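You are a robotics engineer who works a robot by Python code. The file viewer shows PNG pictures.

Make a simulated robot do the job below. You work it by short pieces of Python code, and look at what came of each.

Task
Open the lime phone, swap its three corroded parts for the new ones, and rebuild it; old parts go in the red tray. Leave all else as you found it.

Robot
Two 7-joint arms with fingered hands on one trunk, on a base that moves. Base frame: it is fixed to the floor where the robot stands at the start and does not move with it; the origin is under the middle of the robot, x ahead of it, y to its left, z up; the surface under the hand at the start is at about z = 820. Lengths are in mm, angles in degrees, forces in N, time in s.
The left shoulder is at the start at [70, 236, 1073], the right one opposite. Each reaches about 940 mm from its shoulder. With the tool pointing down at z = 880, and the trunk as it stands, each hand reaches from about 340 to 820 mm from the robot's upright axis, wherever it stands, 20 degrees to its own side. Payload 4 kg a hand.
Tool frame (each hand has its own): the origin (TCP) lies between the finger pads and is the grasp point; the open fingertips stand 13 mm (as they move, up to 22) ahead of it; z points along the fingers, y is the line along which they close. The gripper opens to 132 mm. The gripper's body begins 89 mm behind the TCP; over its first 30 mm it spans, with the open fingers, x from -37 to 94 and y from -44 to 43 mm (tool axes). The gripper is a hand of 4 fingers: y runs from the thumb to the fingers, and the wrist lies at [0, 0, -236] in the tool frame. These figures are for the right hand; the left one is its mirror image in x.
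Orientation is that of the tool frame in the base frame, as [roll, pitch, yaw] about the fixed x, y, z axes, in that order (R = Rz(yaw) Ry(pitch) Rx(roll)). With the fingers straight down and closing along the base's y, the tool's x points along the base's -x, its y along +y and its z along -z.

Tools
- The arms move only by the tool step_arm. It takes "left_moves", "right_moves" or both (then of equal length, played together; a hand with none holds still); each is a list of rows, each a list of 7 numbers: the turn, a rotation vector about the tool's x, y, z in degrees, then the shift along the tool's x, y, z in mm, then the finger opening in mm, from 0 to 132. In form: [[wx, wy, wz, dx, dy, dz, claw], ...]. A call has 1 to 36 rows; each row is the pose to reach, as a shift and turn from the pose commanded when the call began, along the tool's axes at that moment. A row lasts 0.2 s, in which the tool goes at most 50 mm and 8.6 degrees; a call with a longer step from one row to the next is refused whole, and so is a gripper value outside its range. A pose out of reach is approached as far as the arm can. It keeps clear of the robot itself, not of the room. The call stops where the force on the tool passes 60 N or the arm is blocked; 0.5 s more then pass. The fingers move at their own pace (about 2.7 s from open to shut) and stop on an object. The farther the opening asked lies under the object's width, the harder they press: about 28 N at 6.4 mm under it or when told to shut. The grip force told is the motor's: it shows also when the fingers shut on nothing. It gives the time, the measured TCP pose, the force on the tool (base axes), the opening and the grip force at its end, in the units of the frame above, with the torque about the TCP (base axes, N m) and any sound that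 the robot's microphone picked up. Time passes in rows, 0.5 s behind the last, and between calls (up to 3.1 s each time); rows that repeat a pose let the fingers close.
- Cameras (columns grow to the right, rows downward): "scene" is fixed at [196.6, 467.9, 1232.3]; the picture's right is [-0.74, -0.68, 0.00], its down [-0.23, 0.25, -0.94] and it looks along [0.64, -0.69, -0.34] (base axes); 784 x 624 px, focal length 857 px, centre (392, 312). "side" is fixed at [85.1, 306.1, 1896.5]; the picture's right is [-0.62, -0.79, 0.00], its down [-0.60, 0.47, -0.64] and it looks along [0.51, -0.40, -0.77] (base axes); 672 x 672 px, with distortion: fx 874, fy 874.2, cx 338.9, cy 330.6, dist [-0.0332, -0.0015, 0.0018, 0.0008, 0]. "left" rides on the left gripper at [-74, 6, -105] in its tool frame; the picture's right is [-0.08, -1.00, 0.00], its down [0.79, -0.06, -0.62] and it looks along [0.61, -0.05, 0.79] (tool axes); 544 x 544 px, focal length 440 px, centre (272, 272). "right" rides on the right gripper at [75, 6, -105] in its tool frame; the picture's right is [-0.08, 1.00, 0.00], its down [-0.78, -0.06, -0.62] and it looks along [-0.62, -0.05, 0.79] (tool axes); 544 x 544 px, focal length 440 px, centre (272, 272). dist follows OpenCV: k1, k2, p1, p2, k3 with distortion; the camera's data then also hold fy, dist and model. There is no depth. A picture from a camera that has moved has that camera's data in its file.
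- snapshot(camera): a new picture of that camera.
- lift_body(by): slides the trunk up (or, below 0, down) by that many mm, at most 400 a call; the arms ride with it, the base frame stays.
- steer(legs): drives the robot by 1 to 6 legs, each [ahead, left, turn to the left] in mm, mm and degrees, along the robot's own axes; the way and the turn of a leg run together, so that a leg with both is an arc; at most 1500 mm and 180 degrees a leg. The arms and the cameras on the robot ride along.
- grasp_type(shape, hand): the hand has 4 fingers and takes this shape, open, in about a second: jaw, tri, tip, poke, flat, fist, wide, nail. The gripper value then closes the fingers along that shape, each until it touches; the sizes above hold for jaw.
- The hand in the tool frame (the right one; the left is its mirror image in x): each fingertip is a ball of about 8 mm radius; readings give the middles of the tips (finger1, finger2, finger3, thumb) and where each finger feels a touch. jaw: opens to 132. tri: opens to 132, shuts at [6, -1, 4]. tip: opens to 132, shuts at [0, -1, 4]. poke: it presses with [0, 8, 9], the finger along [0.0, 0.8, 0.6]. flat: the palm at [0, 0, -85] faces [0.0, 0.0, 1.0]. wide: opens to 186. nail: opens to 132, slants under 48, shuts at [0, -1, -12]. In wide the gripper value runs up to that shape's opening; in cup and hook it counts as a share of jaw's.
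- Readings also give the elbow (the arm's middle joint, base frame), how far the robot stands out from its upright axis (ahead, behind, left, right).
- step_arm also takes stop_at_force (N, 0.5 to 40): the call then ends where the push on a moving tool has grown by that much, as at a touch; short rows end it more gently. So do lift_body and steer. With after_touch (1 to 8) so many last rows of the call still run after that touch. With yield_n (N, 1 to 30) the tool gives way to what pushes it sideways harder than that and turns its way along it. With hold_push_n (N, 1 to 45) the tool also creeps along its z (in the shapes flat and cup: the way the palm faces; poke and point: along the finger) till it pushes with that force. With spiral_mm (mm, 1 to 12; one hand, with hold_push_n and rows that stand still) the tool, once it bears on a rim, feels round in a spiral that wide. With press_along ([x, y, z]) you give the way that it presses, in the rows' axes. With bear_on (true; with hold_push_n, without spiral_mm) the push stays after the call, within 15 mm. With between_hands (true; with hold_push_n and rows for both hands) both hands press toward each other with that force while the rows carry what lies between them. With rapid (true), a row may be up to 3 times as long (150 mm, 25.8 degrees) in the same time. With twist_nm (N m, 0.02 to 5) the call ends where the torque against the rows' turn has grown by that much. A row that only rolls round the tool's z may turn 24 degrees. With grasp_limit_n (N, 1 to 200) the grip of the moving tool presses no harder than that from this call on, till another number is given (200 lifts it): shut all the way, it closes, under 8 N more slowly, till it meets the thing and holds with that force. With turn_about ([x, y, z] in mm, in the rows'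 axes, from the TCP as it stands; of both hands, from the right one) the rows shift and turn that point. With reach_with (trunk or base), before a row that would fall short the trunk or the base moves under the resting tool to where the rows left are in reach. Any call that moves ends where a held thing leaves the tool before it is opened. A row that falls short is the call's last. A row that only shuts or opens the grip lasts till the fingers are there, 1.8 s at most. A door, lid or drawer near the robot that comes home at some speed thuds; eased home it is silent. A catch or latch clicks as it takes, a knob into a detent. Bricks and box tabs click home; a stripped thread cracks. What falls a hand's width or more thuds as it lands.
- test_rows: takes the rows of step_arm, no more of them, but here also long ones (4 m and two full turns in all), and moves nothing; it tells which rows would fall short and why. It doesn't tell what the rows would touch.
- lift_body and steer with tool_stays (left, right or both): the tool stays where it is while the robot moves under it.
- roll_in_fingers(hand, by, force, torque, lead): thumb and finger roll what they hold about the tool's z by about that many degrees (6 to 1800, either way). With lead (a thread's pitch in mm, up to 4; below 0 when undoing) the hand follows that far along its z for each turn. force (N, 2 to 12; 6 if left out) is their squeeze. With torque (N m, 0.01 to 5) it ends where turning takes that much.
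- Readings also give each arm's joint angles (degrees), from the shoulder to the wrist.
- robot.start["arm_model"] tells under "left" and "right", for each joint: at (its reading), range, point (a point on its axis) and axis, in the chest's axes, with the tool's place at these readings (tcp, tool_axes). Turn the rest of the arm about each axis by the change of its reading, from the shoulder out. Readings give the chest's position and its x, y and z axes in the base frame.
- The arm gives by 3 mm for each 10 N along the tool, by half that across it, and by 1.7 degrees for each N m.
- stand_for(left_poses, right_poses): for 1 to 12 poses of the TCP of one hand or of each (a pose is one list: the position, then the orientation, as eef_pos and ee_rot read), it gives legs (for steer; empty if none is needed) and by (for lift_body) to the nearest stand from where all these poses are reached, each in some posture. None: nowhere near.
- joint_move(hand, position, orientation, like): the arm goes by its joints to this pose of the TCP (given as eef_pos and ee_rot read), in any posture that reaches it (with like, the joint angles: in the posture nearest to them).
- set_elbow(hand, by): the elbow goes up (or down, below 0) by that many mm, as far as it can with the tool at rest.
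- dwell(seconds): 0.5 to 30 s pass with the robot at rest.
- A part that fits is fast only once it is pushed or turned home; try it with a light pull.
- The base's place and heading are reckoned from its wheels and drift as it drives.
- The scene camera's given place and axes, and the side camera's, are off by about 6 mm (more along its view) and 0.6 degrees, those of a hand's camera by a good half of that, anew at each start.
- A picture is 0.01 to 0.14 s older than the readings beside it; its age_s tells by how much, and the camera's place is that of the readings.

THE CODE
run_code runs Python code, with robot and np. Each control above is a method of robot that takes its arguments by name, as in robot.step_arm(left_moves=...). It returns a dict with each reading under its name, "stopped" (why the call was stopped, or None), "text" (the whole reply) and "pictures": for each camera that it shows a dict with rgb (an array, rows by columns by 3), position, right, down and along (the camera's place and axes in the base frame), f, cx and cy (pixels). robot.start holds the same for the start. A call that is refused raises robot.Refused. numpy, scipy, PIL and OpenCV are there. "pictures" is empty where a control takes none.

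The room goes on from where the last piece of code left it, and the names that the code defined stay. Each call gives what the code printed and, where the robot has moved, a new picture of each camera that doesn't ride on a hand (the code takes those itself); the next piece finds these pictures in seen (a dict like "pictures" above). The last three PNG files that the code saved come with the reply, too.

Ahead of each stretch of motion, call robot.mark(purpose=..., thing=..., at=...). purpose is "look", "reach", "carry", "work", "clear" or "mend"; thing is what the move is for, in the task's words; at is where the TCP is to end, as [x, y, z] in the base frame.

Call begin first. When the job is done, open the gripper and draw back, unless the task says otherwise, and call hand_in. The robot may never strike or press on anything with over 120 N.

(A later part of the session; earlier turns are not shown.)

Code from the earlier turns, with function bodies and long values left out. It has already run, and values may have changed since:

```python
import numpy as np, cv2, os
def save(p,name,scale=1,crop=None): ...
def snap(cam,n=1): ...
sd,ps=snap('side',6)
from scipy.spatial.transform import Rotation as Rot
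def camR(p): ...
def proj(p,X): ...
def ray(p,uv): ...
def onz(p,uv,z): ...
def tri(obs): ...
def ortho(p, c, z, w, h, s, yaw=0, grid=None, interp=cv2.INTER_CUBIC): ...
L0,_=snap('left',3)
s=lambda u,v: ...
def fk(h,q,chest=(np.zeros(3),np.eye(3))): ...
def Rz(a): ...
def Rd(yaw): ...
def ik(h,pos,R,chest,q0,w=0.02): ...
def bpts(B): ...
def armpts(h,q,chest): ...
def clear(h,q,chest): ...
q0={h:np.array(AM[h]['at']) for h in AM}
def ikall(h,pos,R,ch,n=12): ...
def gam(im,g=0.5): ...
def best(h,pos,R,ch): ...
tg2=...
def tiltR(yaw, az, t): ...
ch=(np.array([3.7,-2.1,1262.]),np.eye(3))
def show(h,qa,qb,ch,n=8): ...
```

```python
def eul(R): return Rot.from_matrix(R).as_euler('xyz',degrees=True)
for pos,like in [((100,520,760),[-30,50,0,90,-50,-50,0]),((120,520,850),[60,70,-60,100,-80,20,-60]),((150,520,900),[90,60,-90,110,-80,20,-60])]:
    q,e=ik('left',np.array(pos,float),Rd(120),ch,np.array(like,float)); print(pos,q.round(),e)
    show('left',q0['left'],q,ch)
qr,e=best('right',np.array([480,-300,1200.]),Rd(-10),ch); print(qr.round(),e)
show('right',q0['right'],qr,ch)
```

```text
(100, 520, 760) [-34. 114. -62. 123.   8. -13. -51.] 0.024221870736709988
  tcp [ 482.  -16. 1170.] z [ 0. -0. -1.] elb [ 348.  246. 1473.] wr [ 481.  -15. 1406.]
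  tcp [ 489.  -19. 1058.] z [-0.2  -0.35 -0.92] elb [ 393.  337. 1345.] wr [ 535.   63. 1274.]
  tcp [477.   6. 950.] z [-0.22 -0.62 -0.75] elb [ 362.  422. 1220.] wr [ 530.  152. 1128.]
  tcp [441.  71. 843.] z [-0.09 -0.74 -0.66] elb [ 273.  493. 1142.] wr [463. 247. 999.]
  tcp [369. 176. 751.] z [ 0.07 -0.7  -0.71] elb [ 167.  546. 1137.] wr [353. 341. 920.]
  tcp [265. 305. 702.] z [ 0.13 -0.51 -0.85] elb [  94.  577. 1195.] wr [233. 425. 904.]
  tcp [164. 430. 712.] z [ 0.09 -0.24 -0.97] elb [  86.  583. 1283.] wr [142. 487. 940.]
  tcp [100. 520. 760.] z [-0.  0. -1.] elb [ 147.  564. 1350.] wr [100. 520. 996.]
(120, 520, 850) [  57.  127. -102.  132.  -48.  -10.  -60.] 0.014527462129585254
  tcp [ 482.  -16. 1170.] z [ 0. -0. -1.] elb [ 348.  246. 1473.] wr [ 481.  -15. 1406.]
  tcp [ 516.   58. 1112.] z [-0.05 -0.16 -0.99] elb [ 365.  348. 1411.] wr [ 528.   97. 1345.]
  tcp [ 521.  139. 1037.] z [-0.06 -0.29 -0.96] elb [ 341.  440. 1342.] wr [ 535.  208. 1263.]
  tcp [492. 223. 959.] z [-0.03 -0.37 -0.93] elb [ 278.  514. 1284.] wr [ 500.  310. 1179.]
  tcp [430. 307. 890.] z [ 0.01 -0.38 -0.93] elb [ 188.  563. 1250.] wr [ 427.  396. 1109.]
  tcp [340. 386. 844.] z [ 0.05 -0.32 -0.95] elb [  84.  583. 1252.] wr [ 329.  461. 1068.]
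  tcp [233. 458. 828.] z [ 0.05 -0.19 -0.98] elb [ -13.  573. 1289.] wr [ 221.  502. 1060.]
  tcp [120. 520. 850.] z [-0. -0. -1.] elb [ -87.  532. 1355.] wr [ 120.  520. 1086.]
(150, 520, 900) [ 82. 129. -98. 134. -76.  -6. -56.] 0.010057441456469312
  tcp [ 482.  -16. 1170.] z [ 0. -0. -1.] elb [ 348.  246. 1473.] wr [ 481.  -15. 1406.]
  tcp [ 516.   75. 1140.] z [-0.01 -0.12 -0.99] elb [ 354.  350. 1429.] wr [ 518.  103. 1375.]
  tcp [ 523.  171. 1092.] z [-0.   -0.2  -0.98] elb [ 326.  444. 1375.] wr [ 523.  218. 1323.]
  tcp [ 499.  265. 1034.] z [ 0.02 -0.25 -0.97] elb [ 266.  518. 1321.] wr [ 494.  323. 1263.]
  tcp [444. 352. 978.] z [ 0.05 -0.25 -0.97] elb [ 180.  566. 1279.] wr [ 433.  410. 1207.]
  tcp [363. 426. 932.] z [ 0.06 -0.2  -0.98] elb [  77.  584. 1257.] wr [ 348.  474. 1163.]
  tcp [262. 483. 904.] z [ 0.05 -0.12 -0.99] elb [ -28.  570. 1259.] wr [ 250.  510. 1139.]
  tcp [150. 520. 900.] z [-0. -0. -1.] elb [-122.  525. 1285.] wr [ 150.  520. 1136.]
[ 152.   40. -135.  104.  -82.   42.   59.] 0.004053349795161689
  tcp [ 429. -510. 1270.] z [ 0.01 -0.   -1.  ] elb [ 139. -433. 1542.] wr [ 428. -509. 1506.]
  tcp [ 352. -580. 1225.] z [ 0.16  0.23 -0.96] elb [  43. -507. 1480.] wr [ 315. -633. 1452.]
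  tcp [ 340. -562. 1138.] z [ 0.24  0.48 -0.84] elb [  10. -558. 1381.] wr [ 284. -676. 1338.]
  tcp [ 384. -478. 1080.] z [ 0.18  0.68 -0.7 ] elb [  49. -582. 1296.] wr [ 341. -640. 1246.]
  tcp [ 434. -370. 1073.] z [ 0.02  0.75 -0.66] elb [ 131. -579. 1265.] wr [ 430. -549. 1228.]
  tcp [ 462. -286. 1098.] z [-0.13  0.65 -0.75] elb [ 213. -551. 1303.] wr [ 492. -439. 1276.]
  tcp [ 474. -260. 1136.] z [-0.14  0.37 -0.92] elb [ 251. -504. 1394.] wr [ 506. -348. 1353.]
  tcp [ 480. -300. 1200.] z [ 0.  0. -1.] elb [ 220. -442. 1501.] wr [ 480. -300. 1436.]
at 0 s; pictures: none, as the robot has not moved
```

```python
ST={}
def brief(r,h='right'):
    ST.update({k:v for k,v in r.items() if k not in('pictures','text')})
    print('t',r['t'],'stop',r['stopped'],'pos',r[h+'_eef_pos'],'rot',r[h+'_ee_rot'],'F',r[h+'_contact_force'],'M',r[h+'_moment'],'w',r[h+'_width'],'g',r[h+'_gripper_force'])
robot.mark(purpose='reach',thing='lime phone',at=[432,-511,1266])
r=robot.lift_body(by=190); print(r['text'])
robot.mark(purpose='clear',thing='left hand out of the work area',at=[150,520,900])
r=robot.joint_move(hand='left',position=[150,520,900],orientation=eul(Rd(120)).tolist(),like=[82,129,-98,134,-76,-6,-56]); brief(r,'left')
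qr,e=best('right',np.array([450,-330,1130.]),Rd(-9),ch); print(qr.round(),e)
robot.mark(purpose='reach',thing='lime phone',at=[450,-330,1130])
r=robot.joint_move(hand='right',position=[450,-330,1130],orientation=eul(Rd(-9)).tolist(),like=qr.tolist()); print(r['text']); brief(r)
L1,_=snap('left'); R1,_=snap('right')
save(L1,'a.png',2); save(R1,'b.png',2)
```

```text
t: 2.9
left_eef_pos: [485.1, -16.4, 1166.3]
left_ee_rot: [179.9, 0.0, -180.0]
left_contact_force: [-0.1, 0.1, 0.2]
left_moment: [-0.02, 0.01, 0.03]
left_width: 131.8
left_gripper_force: 0.0
left_shape: jaw
left_fingertips: [[-23.5, 74.2, 5.8], [-0.7, 73.8, 5.4], [22.4, 74.1, 4.8], [0.0, -75.8, 4.6]]
left_joint angles: [127.9, 6.8, -101.5, 90.0, -83.8, 37.5, -98.7]
left_elbow: [348.5, 248.6, 1470.7]
right_eef_pos: [432.3, -510.8, 1263.9]
right_ee_rot: [179.9, -0.2, -179.9]
right_contact_force: [-0.6, -0.4, -0.6]
right_moment: [0.01, -0.01, -0.01]
right_width: 131.9
right_gripper_force: 0.1
right_shape: jaw
right_fingertips: [[23.4, 74.5, 4.9], [0.2, 74.1, 4.9], [-22.5, 73.7, 5.1], [0.0, -75.0, 3.6]]
right_joint angles: [-7.7, 145.0, 3.3, 87.4, -83.6, 54.7, 6.4]
right_elbow: [138.9, -433.5, 1541.2]
trunk travel left (down, up): [-743.0, 197.0]
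robot x, y, heading: [1.7, 0.9, 0.2]
stands out: [586.0, 288.0, 308.0, 598.0]
chest position: [4.6, -2.4, 1263.5]
chest axes: [[1.0, 0.0, -0.0033], [0.0, 1.0, 0.0017], [0.0033, -0.0017, 1.0]]
t 8.0 stop None pos [150.4, 521.1, 899.7] rot [179.9, -0.2, -59.8] F [0.6, 0.3, -0.6] M [0.0, 0.0, 0.0] w 131.8 g 0.0
[ 148.   52. -134.  115.  -82.   32.   61.] 0.004192687884012422
t: 15.1
left_eef_pos: [151.3, 520.2, 898.9]
left_ee_rot: [179.9, -0.2, -59.9]
left_contact_force: [0.0, -0.2, -0.2]
left_moment: [0.0, -0.01, 0.01]
left_width: 131.8
left_gripper_force: 0.0
left_shape: jaw
left_fingertips: [[-23.5, 74.2, 5.8], [-0.7, 73.8, 5.4], [22.4, 74.1, 4.8], [0.0, -75.8, 4.6]]
left_joint angles: [76.8, 128.4, -96.8, 134.3, -71.8, -5.7, -55.5]
left_elbow: [-121.7, 525.8, 1306.3]
right_eef_pos: [450.1, -330.4, 1131.3]
right_ee_rot: [179.8, -0.1, 170.7]
right_contact_force: [-0.4, -0.6, 0.1]
right_moment: [0.02, -0.01, -0.01]
right_width: 131.9
right_gripper_force: 0.1
right_shape: jaw
right_fingertips: [[23.4, 74.5, 4.9], [0.2, 74.1, 4.9], [-22.5, 73.7, 5.1], [0.0, -75.0, 3.6]]
right_joint angles: [148.3, 52.5, -133.6, 115.4, -82.5, 31.7, 61.1]
right_elbow: [211.5, -493.9, 1448.8]
trunk travel left (down, up): [-743.0, 197.0]
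robot x, y, heading: [1.7, 0.9, 0.2]
stands out: [505.0, 288.0, 609.0, 580.0]
chest position: [1.7, 1.4, 1262.7]
chest axes: [[1.0, 0.0, -0.0014], [0.0, 1.0, -0.0005], [0.0014, 0.0005, 1.0]]
t 15.1 stop None pos [450.1, -330.4, 1131.3] rot [179.8, -0.1, 170.7] F [-0.4, -0.6, 0.1] M [0.02, -0.01, -0.01] w 131.9 g 0.1
at 15 s; pictures: scene, side, a.png, b.png
```

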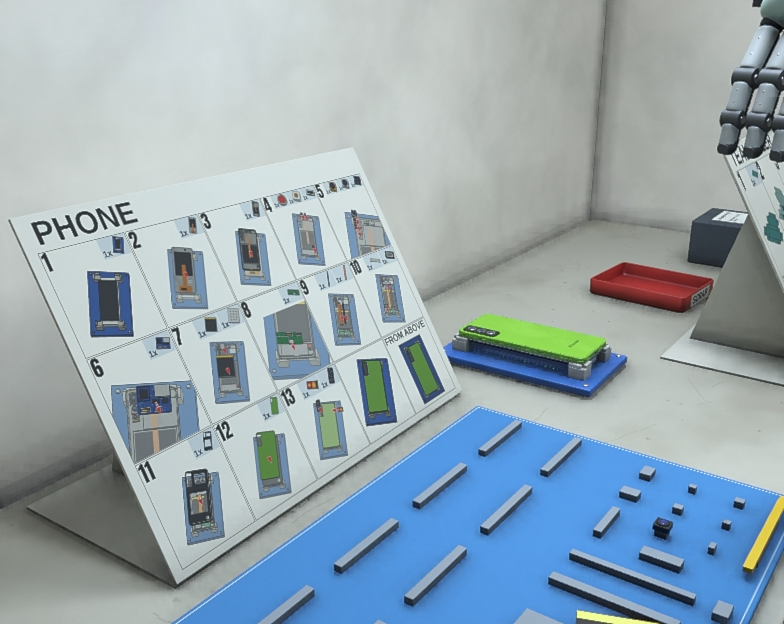

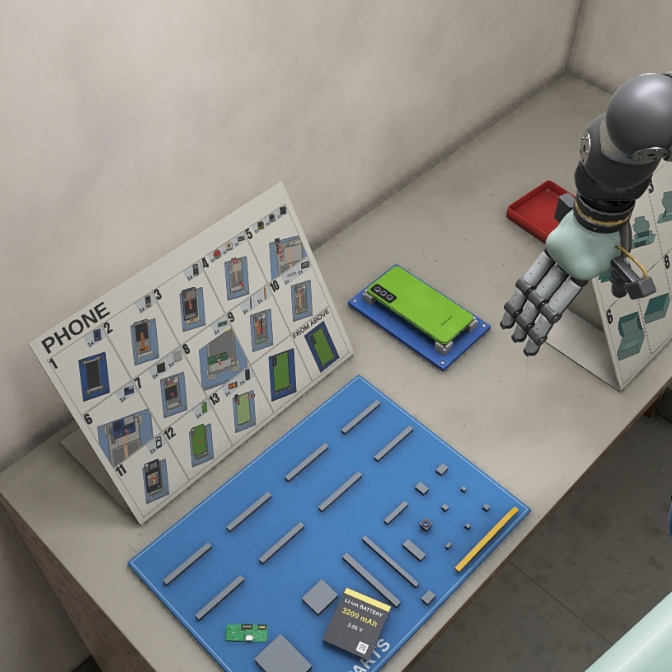

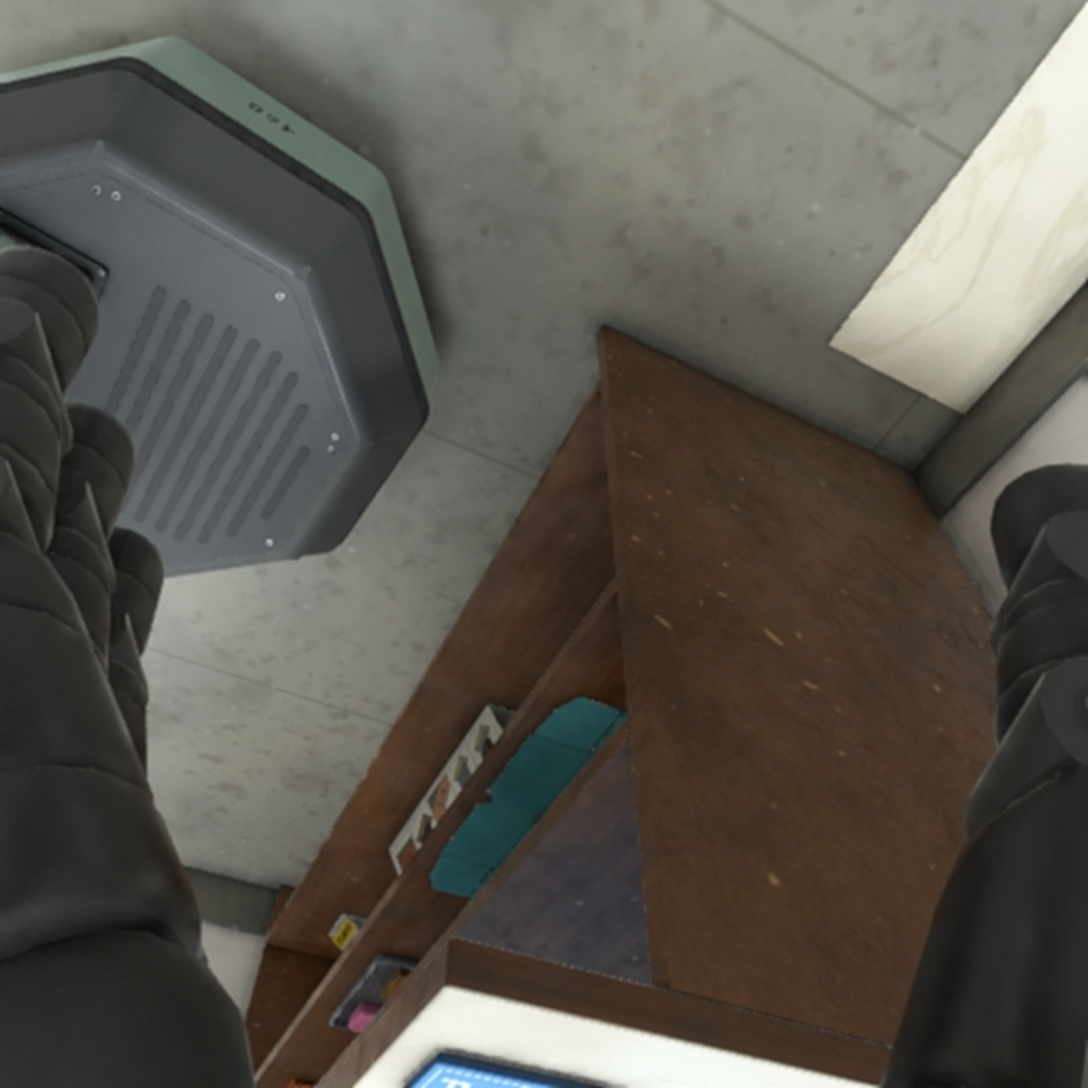

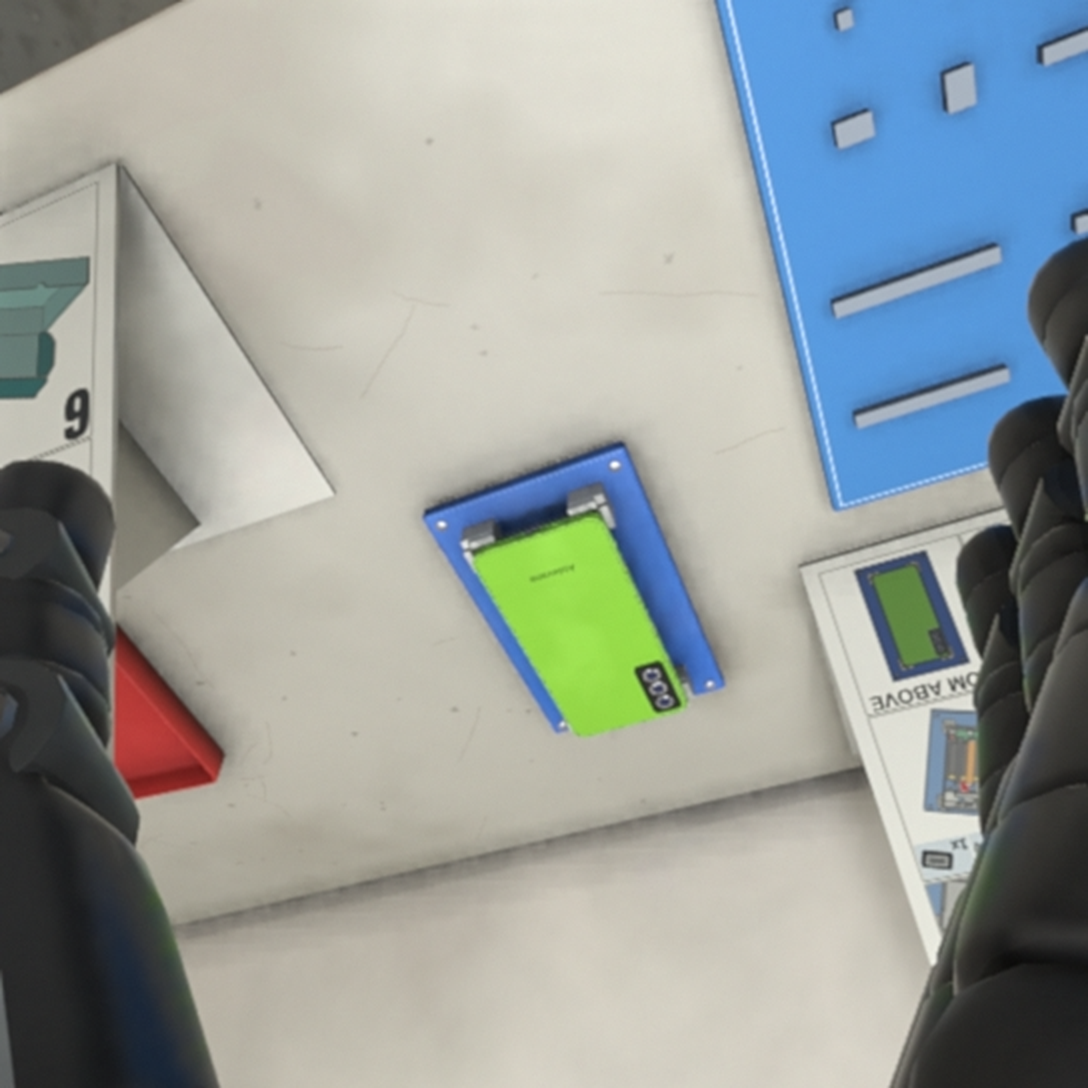

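```python
for nm,uv,zs in [('panel foot',(602,325),[0]),('far panel foot',(281,886),[0]),('shelf near',(598,390),[60,100,150]),('shelf far',(270,938),[60,100,150]),('base a',(175,37),[30,60,100]),('base b',(383,173),[30,60,100]),('base c',(438,365),[30,60,100]),('base top a',(138,58),[150,200]),('base top b',(365,205),[150,200]),('base top c',(428,410),[150,200]),('base top d',(333,550),[150,200]),('top corner',(447,987),[815,820]),('panel top',(650,985),[770])]:
    print(nm,[onz(L1,np.array(uv)/2,z).round() for z in zs])
sd1,_=snap('side',2); sc1,_=snap('scene',2)
save(ortho(L1,(100,0),0,1400,1200,.8,grid=100),'a.png')
save(ortho(sd1,(520,0),825,600,420,2.4,yaw=7.5,grid=50),'b.png')
save(sc1,'c.png',7,(435,300,640,410))
```

```text
panel foot [array([423., 243.,   0.])]
far panel foot [array([  623., -1148.,     0.])]
shelf near [array([451., 194.,  60.]), array([436., 210., 100.]), array([418., 231., 150.])]
shelf far [array([  658., -1247.,    60.]), array([  634., -1170.,   100.]), array([  605., -1073.,   150.])]
base a [array([-106.,  257.,   30.]), array([-100.,  267.,   60.]), array([-91., 280., 100.])]
base b [array([120., 259.,  30.]), array([120., 269.,  60.]), array([119., 282., 100.])]
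base c [array([281.,  98.,  30.]), array([276., 113.,  60.]), array([269., 133., 100.])]
base top a [array([-101.,  263.,  150.]), array([-88., 281., 200.])]
base top b [array([118., 263., 150.]), array([118., 282., 200.])]
base top c [array([278., 104., 150.]), array([268., 132., 200.])]
base top d [array([ 280., -136.,  150.]), array([270., -94., 200.])]
top corner [array([304., 217., 815.]), array([299., 227., 820.])]
panel top [array([444., 199., 770.])]
at 15 s; pictures: a.png, b.png, c.png
```

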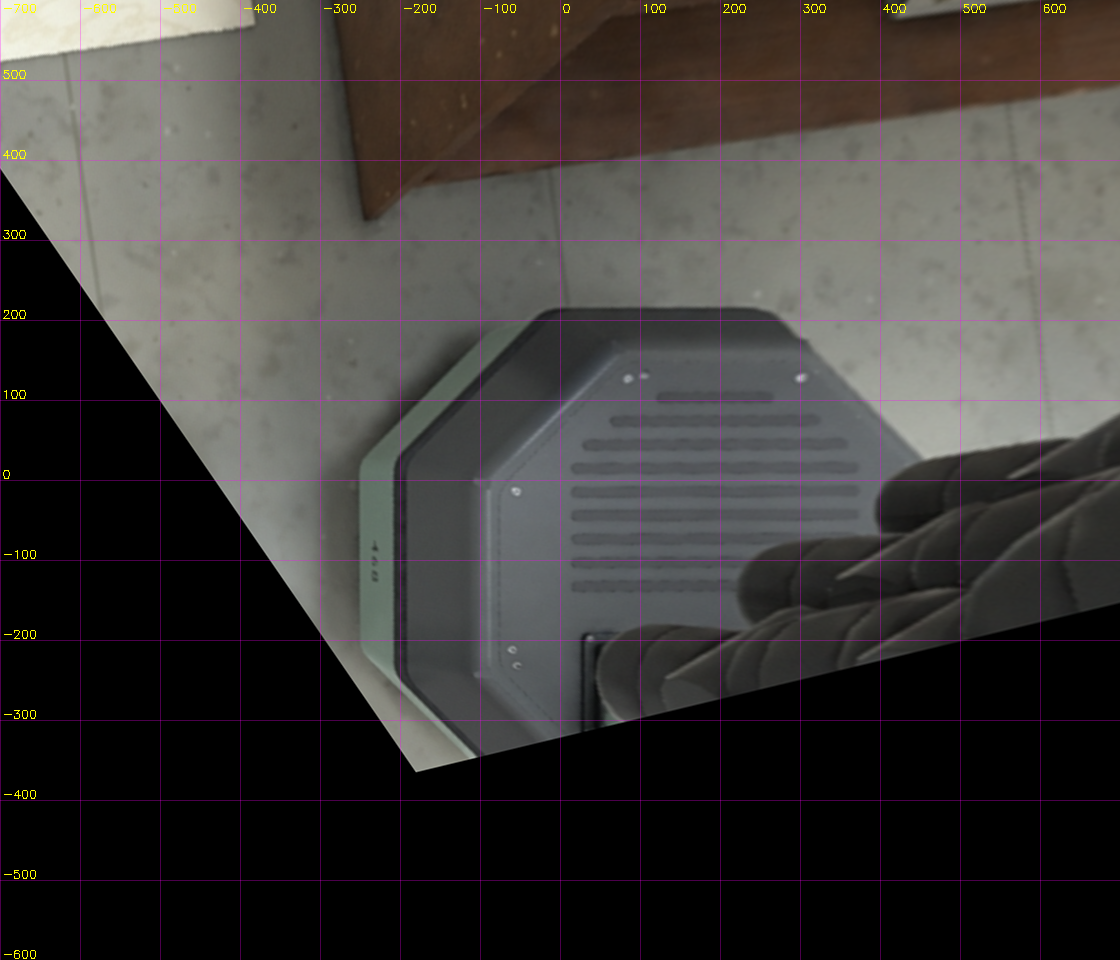

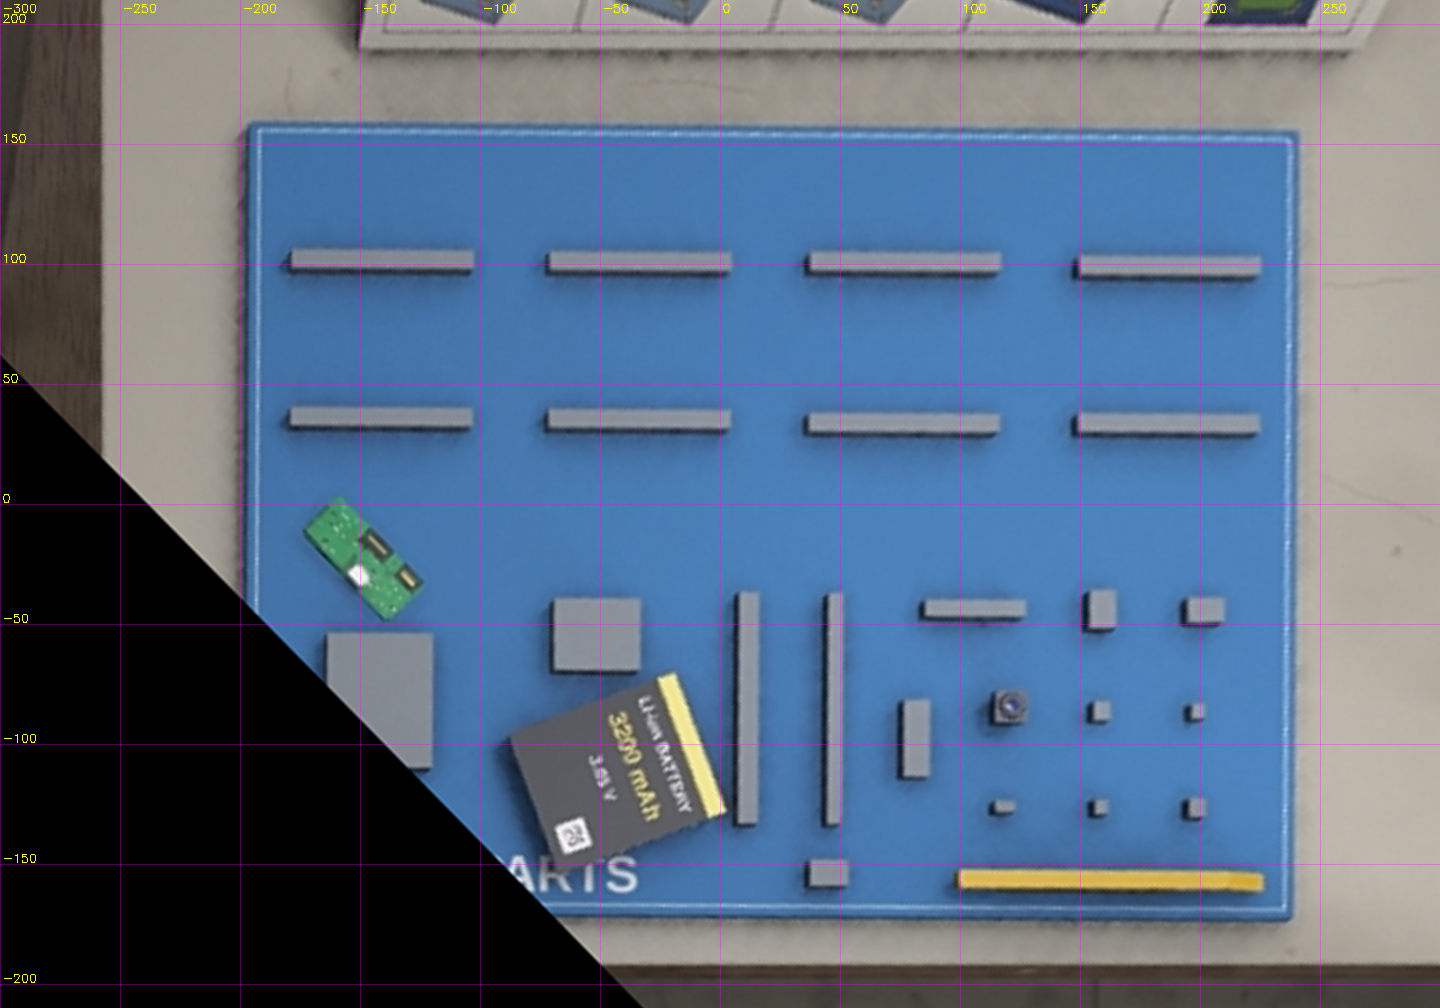

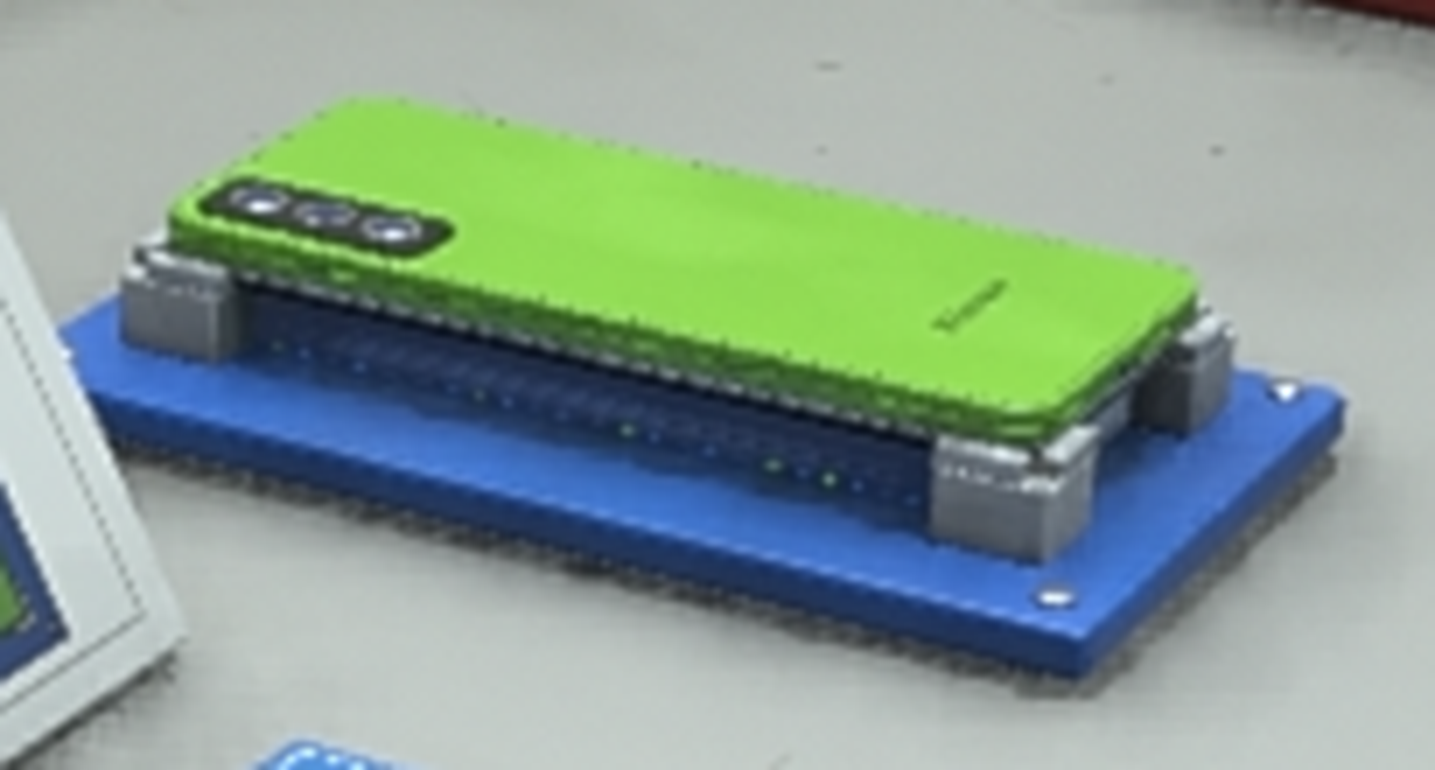

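```python
robot.mark(purpose='reach',thing='lime phone',at=[662,-344,1131])
r=robot.steer(legs=[[108,-179,16.8]]); print(r['text']); brief(r)
L2,_=snap('left'); R2,_=snap('right',2)
save(L2,'a.png',1.5); save(R2,'b.png',2)
```

```text
t: 17.3
left_eef_pos: [132.8, 384.3, 900.0]
left_ee_rot: [180.0, 0.1, -43.3]
left_contact_force: [0.1, 0.5, -0.4]
left_moment: [0.01, 0.02, -0.02]
left_width: 131.8
left_gripper_force: 0.0
left_shape: jaw
left_fingertips: [[-23.5, 74.2, 5.8], [-0.7, 73.8, 5.4], [22.4, 74.1, 4.8], [0.0, -75.8, 4.6]]
left_joint angles: [76.7, 128.4, -96.7, 134.4, -71.9, -5.9, -55.3]
left_elbow: [-127.1, 315.2, 1303.5]
right_eef_pos: [660.4, -346.0, 1129.1]
right_ee_rot: [180.0, -0.1, -172.7]
right_contact_force: [-1.0, 0.0, -0.3]
right_moment: [0.02, 0.0, -0.01]
right_width: 131.9
right_gripper_force: 0.0
right_shape: jaw
right_fingertips: [[23.4, 74.5, 4.9], [0.2, 74.1, 4.9], [-22.5, 73.7, 5.1], [0.0, -75.0, 3.6]]
right_joint angles: [148.3, 52.4, -133.5, 115.6, -82.5, 31.6, 61.4]
right_elbow: [477.5, -573.6, 1448.0]
trunk travel left (down, up): [-743.0, 197.0]
robot x, y, heading: [136.8, -155.2, 16.5]
stands out: [505.0, 288.0, 609.0, 580.0]
chest position: [137.2, -156.6, 1265.0]
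chest axes: [[0.9586, 0.2849, -0.0017], [-0.2849, 0.9586, -0.0002], [0.0015, 0.0007, 1.0]]
t 17.3 stop None pos [660.4, -346.0, 1129.1] rot [180.0, -0.1, -172.7] F [-1.0, 0.0, -0.3] M [0.02, 0.0, -0.01] w 131.9 g 0.0
at 17 s; pictures: scene, side, a.png, b.png
```

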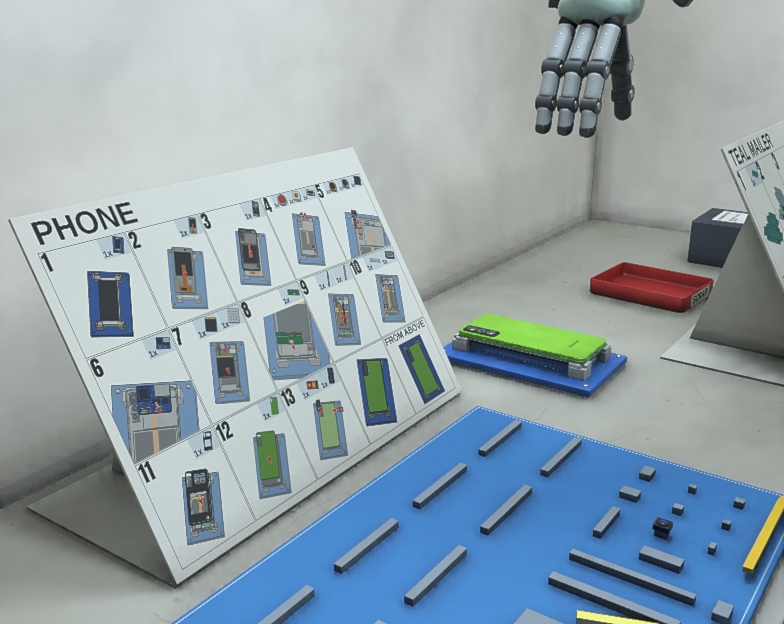

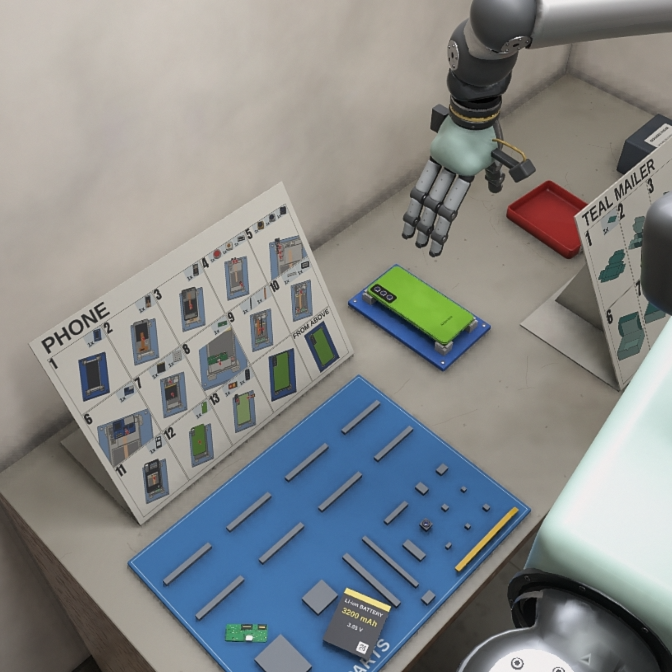

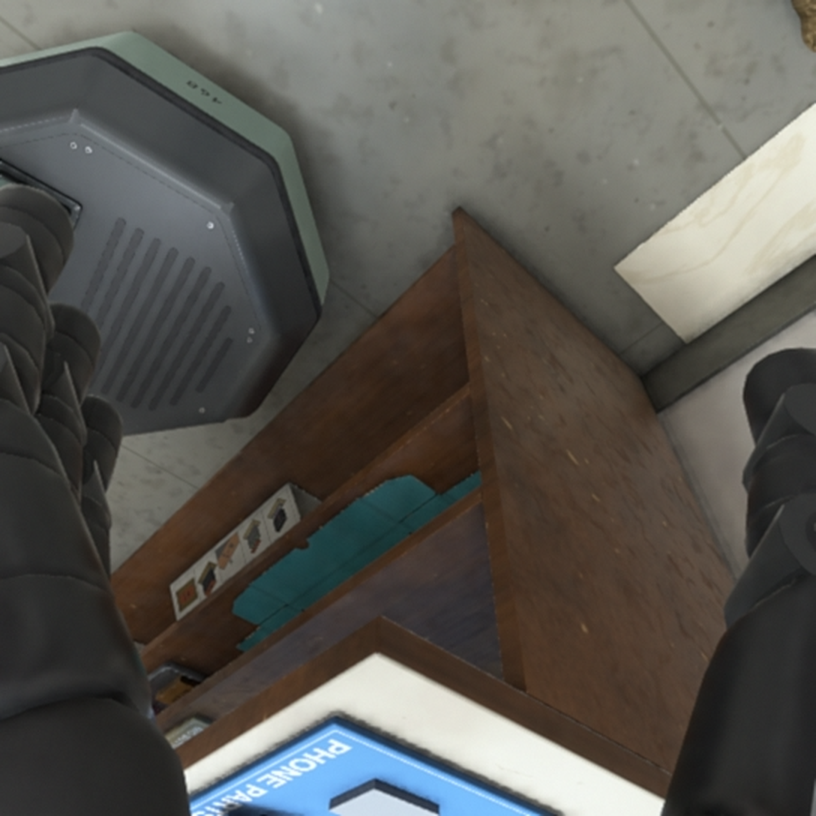

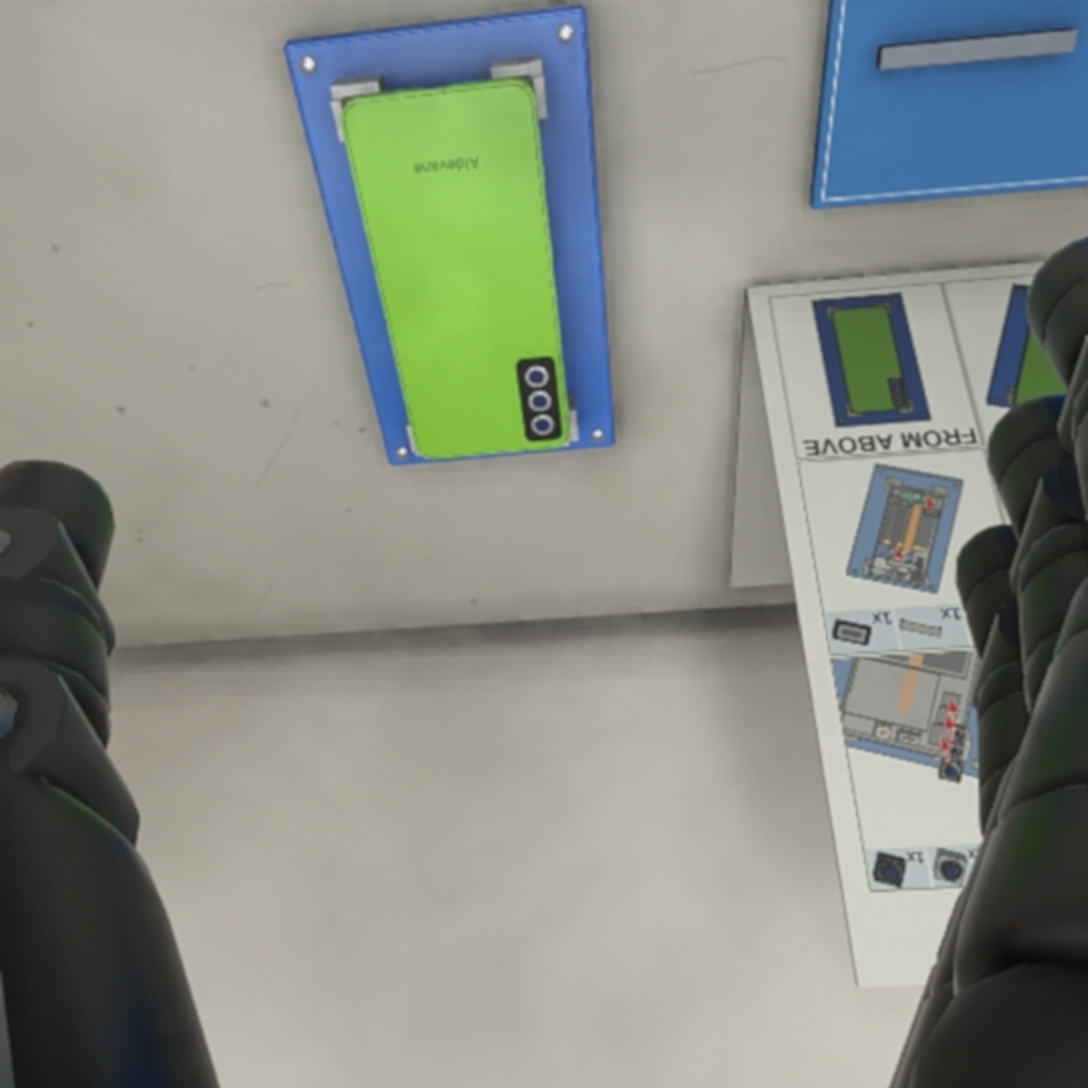

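```python
import pickle, json
from scipy.spatial.transform import Slerp
def Rof(e): return Rot.from_euler('xyz',e,degrees=True).as_matrix()
CMD={'right':dict(p=np.array(ST['right_eef_pos'],float),R=Rof([180,0,-172.6]),w=132.),'left':dict(p=np.array(ST['left_eef_pos'],float),R=Rof(ST['left_ee_rot']),w=132.)}
CH=(np.array([136.5,-156,1264.]),Rz(16.6))
LOG=[]; IMS={}
def rows_for(h,poses):
    c=CMD[h]; out=[]
    for p,R,w in poses:
        out.append([float(x) for x in np.r_[np.degrees(Rot.from_matrix(c['R'].T@R).as_rotvec()),c['R'].T@(np.array(p)-c['p']),w]])
    return out
def path(h,wps,v=36,wv=7,n=None,smooth=True):
    c=CMD[h]; P=[c['p']];Rs=[c['R']];W=[c['w']]
    for wp in wps:
        P.append(np.array(wp[0],float)); Rs.append(wp[1] if len(wp)>1 and wp[1] is not None else Rs[-1]); W.append(wp[2] if len(wp)>2 and wp[2] is not None else W[-1])
    P=np.array(P); rot=Rot.from_matrix(np.array(Rs))
    d=np.maximum(np.maximum(np.linalg.norm(np.diff(P,axis=0),axis=1)/v,np.degrees((rot[:-1].inv()*rot[1:]).magnitude())/wv),1e-3)
    s=np.r_[0,np.cumsum(d)]; T=s[-1]
    if smooth and n is None and T>2:
        n=int(np.ceil(T+2)); vel=np.minimum(1,np.minimum((np.arange(n)+.6)/2.2,(n-np.arange(n)-.4)/2.6)); u=np.cumsum(vel)/vel.sum()*T
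    else:
        n=n or int(np.ceil(T-1e-6)); u=np.arange(1,n+1)/n*T
    u=np.clip(u,0,T); sl=Slerp(s,rot)
    return [(np.array([np.interp(x,s,P[:,k]) for k in range(3)]),sl(x).as_matrix(),float(np.interp(x,s,W))) for x in u]
def run(h,poses,quiet=False,**kw):
    r=None
    for i in range(0,len(poses),36):
        ps=poses[i:i+36]
        r=robot.step_arm(**{h+'_moves':rows_for(h,ps)},**kw)
        ST.update({k:v for k,v in r.items() if k not in('pictures','text')})
        p,R,w=ps[-1]; pm=np.array(r[h+'_eef_pos'])
        if r['stopped'] or 'hold_push_n' in kw or 'yield_n' in kw:
            CMD[h].update(p=pm.copy(),w=w)
            if np.degrees(Rot.from_matrix(Rof(r[h+'_ee_rot']).T@R).magnitude())<1.5: CMD[h]['R']=R
            else: CMD[h]['R']=Rof(r[h+'_ee_rot'])
        else: CMD[h].update(p=np.array(p,float),R=R,w=w)
        LOG.append((h,CMD[h]['p'].copy(),CMD[h]['R'].copy(),pm,Rof(r[h+'_ee_rot']),r['stopped']))
        if r['stopped']: break
    if not quiet:
        brief(r,h); print('   err',(pm-p).round(1),np.degrees(Rot.from_matrix(Rof(r[h+'_ee_rot'])@R.T).as_rotvec()).round(1),'q',np.round(r[h+'_joint angles']).tolist(),'clr',round(clear(h,r[h+'_joint angles'],CH)))
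        known=('t:','left_eef','left_ee_','left_con','left_mom','left_wid','left_grip','left_sha','left_fingertips','left_joint','left_elb','right_eef','right_ee_','right_con','right_mom','right_wid','right_grip','right_sha','right_fingertips','right_joint','right_elb','trunk tr','robot x','stands out','chest')
        for ln in r['text'].split('\n'):
            if not ln.startswith(known): print('   >>',ln)
    return r
def go(wps,h='right',v=36,wv=7,n=None,**kw): return run(h,path(h,wps,v,wv,n),**kw)
def test(wps,h='right',v=36,wv=7):
    ps=path(h,wps,v,wv); ps=ps[::-1][::int(np.ceil(len(ps)/36))][::-1]
    print(robot.test_rows(**{h+'_moves':rows_for(h,ps)})['text'])
def pic(name,h='right',n=2):
    p,_=snap(h,n); p['cmd']=(CMD[h]['p'].copy(),CMD[h]['R'].copy()); p['meas']=(np.array(ST[h+'_eef_pos']),Rof(ST[h+'_ee_rot'])); p['tips']=np.array(ST[h+'_fingertips']); p['hand']=h
    IMS[name]=p; return p
pic('p0')
robot.mark(purpose='reach',thing='lime phone',at=[680,-380,980])
go([((680,-380,980),Rd(8.5))]); p=pic('p1'); save(p,'a.png',2.3)
```

```text
t 19.2 stop None pos [680.4, -380.8, 979.1] rot [179.9, -0.2, -171.8] F [0.2, -0.4, 0.8] M [0.02, 0.0, 0.01] w 131.9 g 0.0
   err [ 0.4 -0.8 -0.9] [ 0.1  0.2 -0.3] q [130.0, 60.0, -138.0, 115.0, -72.0, 13.0, 57.0] clr 106
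   >> right joints allow a turn about the tool's z of: [110.0, -230.0]
at 19 s; pictures: scene, side, a.png
```

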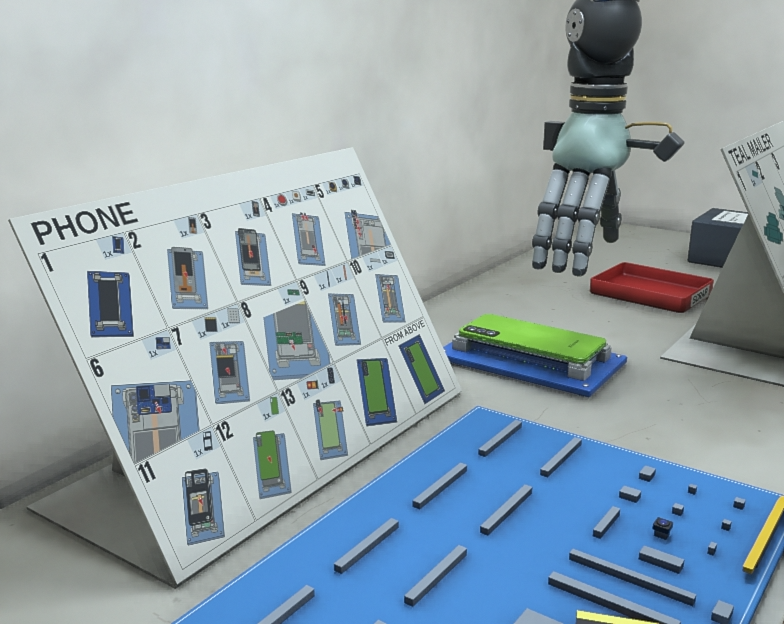

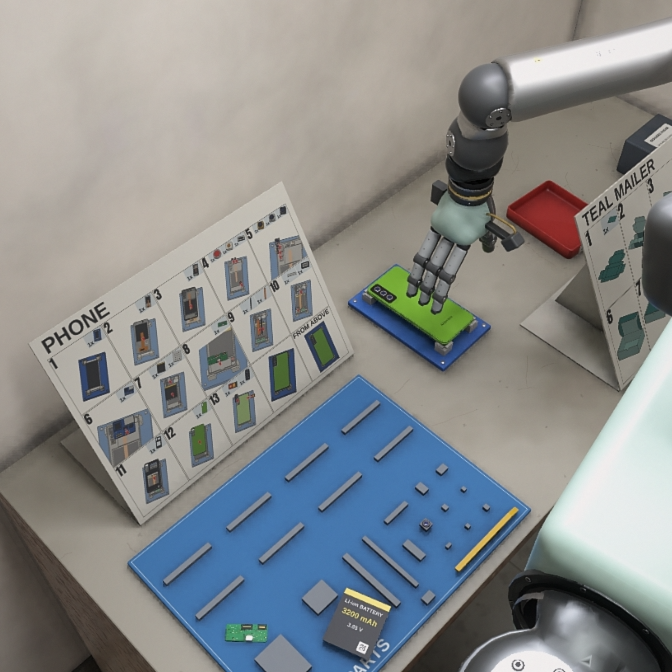

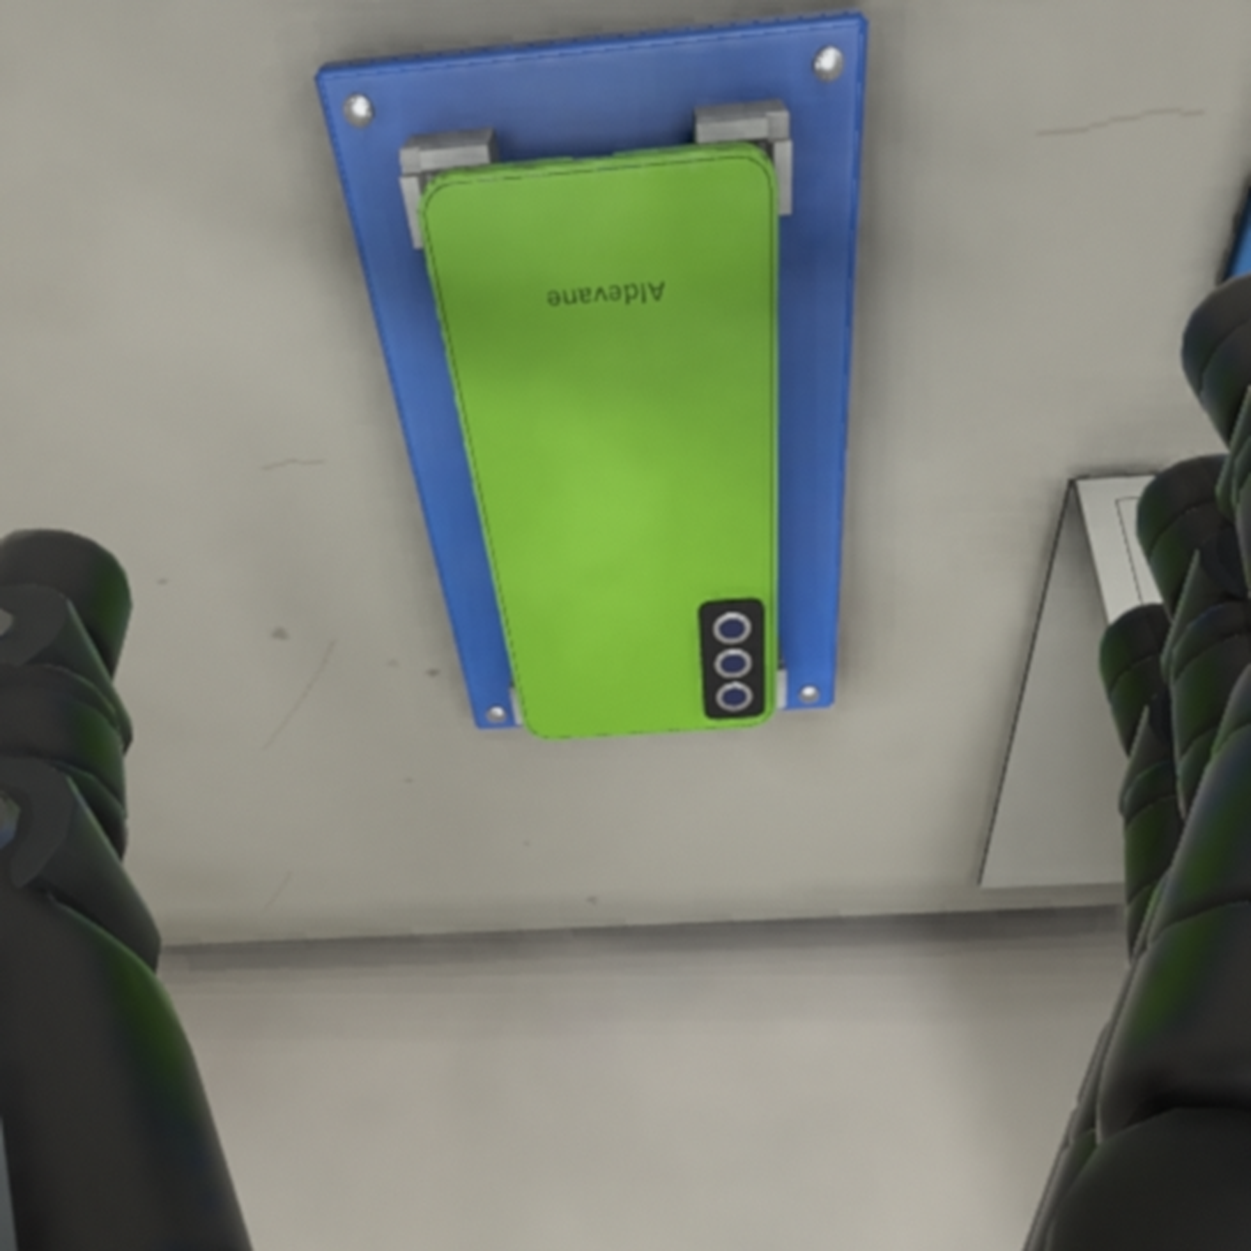

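```python
robot.mark(purpose='look',thing='seam and SIM tray of the lime phone',at=[750,-435,885])
test([((750,-435,885),Rd(98))])
go([((750,-435,885),Rd(98))],wv=8.3); p=pic('p2',n=3); save(p,'a.png',2.3)
```

```text
every row is in reach
right fingertips at the last pose, as now bent (base frame): [[680.0, -467.0, 881.0], [677.0, -444.0, 881.0], [674.0, -421.0, 881.0], [825.0, -424.0, 881.0]]
t 22.8 stop None pos [751.0, -434.0, 885.0] rot [180.0, 0.2, -82.1] F [-0.2, 0.6, -0.7] M [0.01, 0.01, 0.0] w 131.9 g 0.1
   err [1. 1. 0.] [ 0.2  0.  -0.1] q [107.0, 61.0, -127.0, 93.0, -67.0, 7.0, -51.0] clr 119
   >> right joints allow a turn about the tool's z of: [230.0, -120.0]
at 23 s; pictures: scene, side, a.png
```

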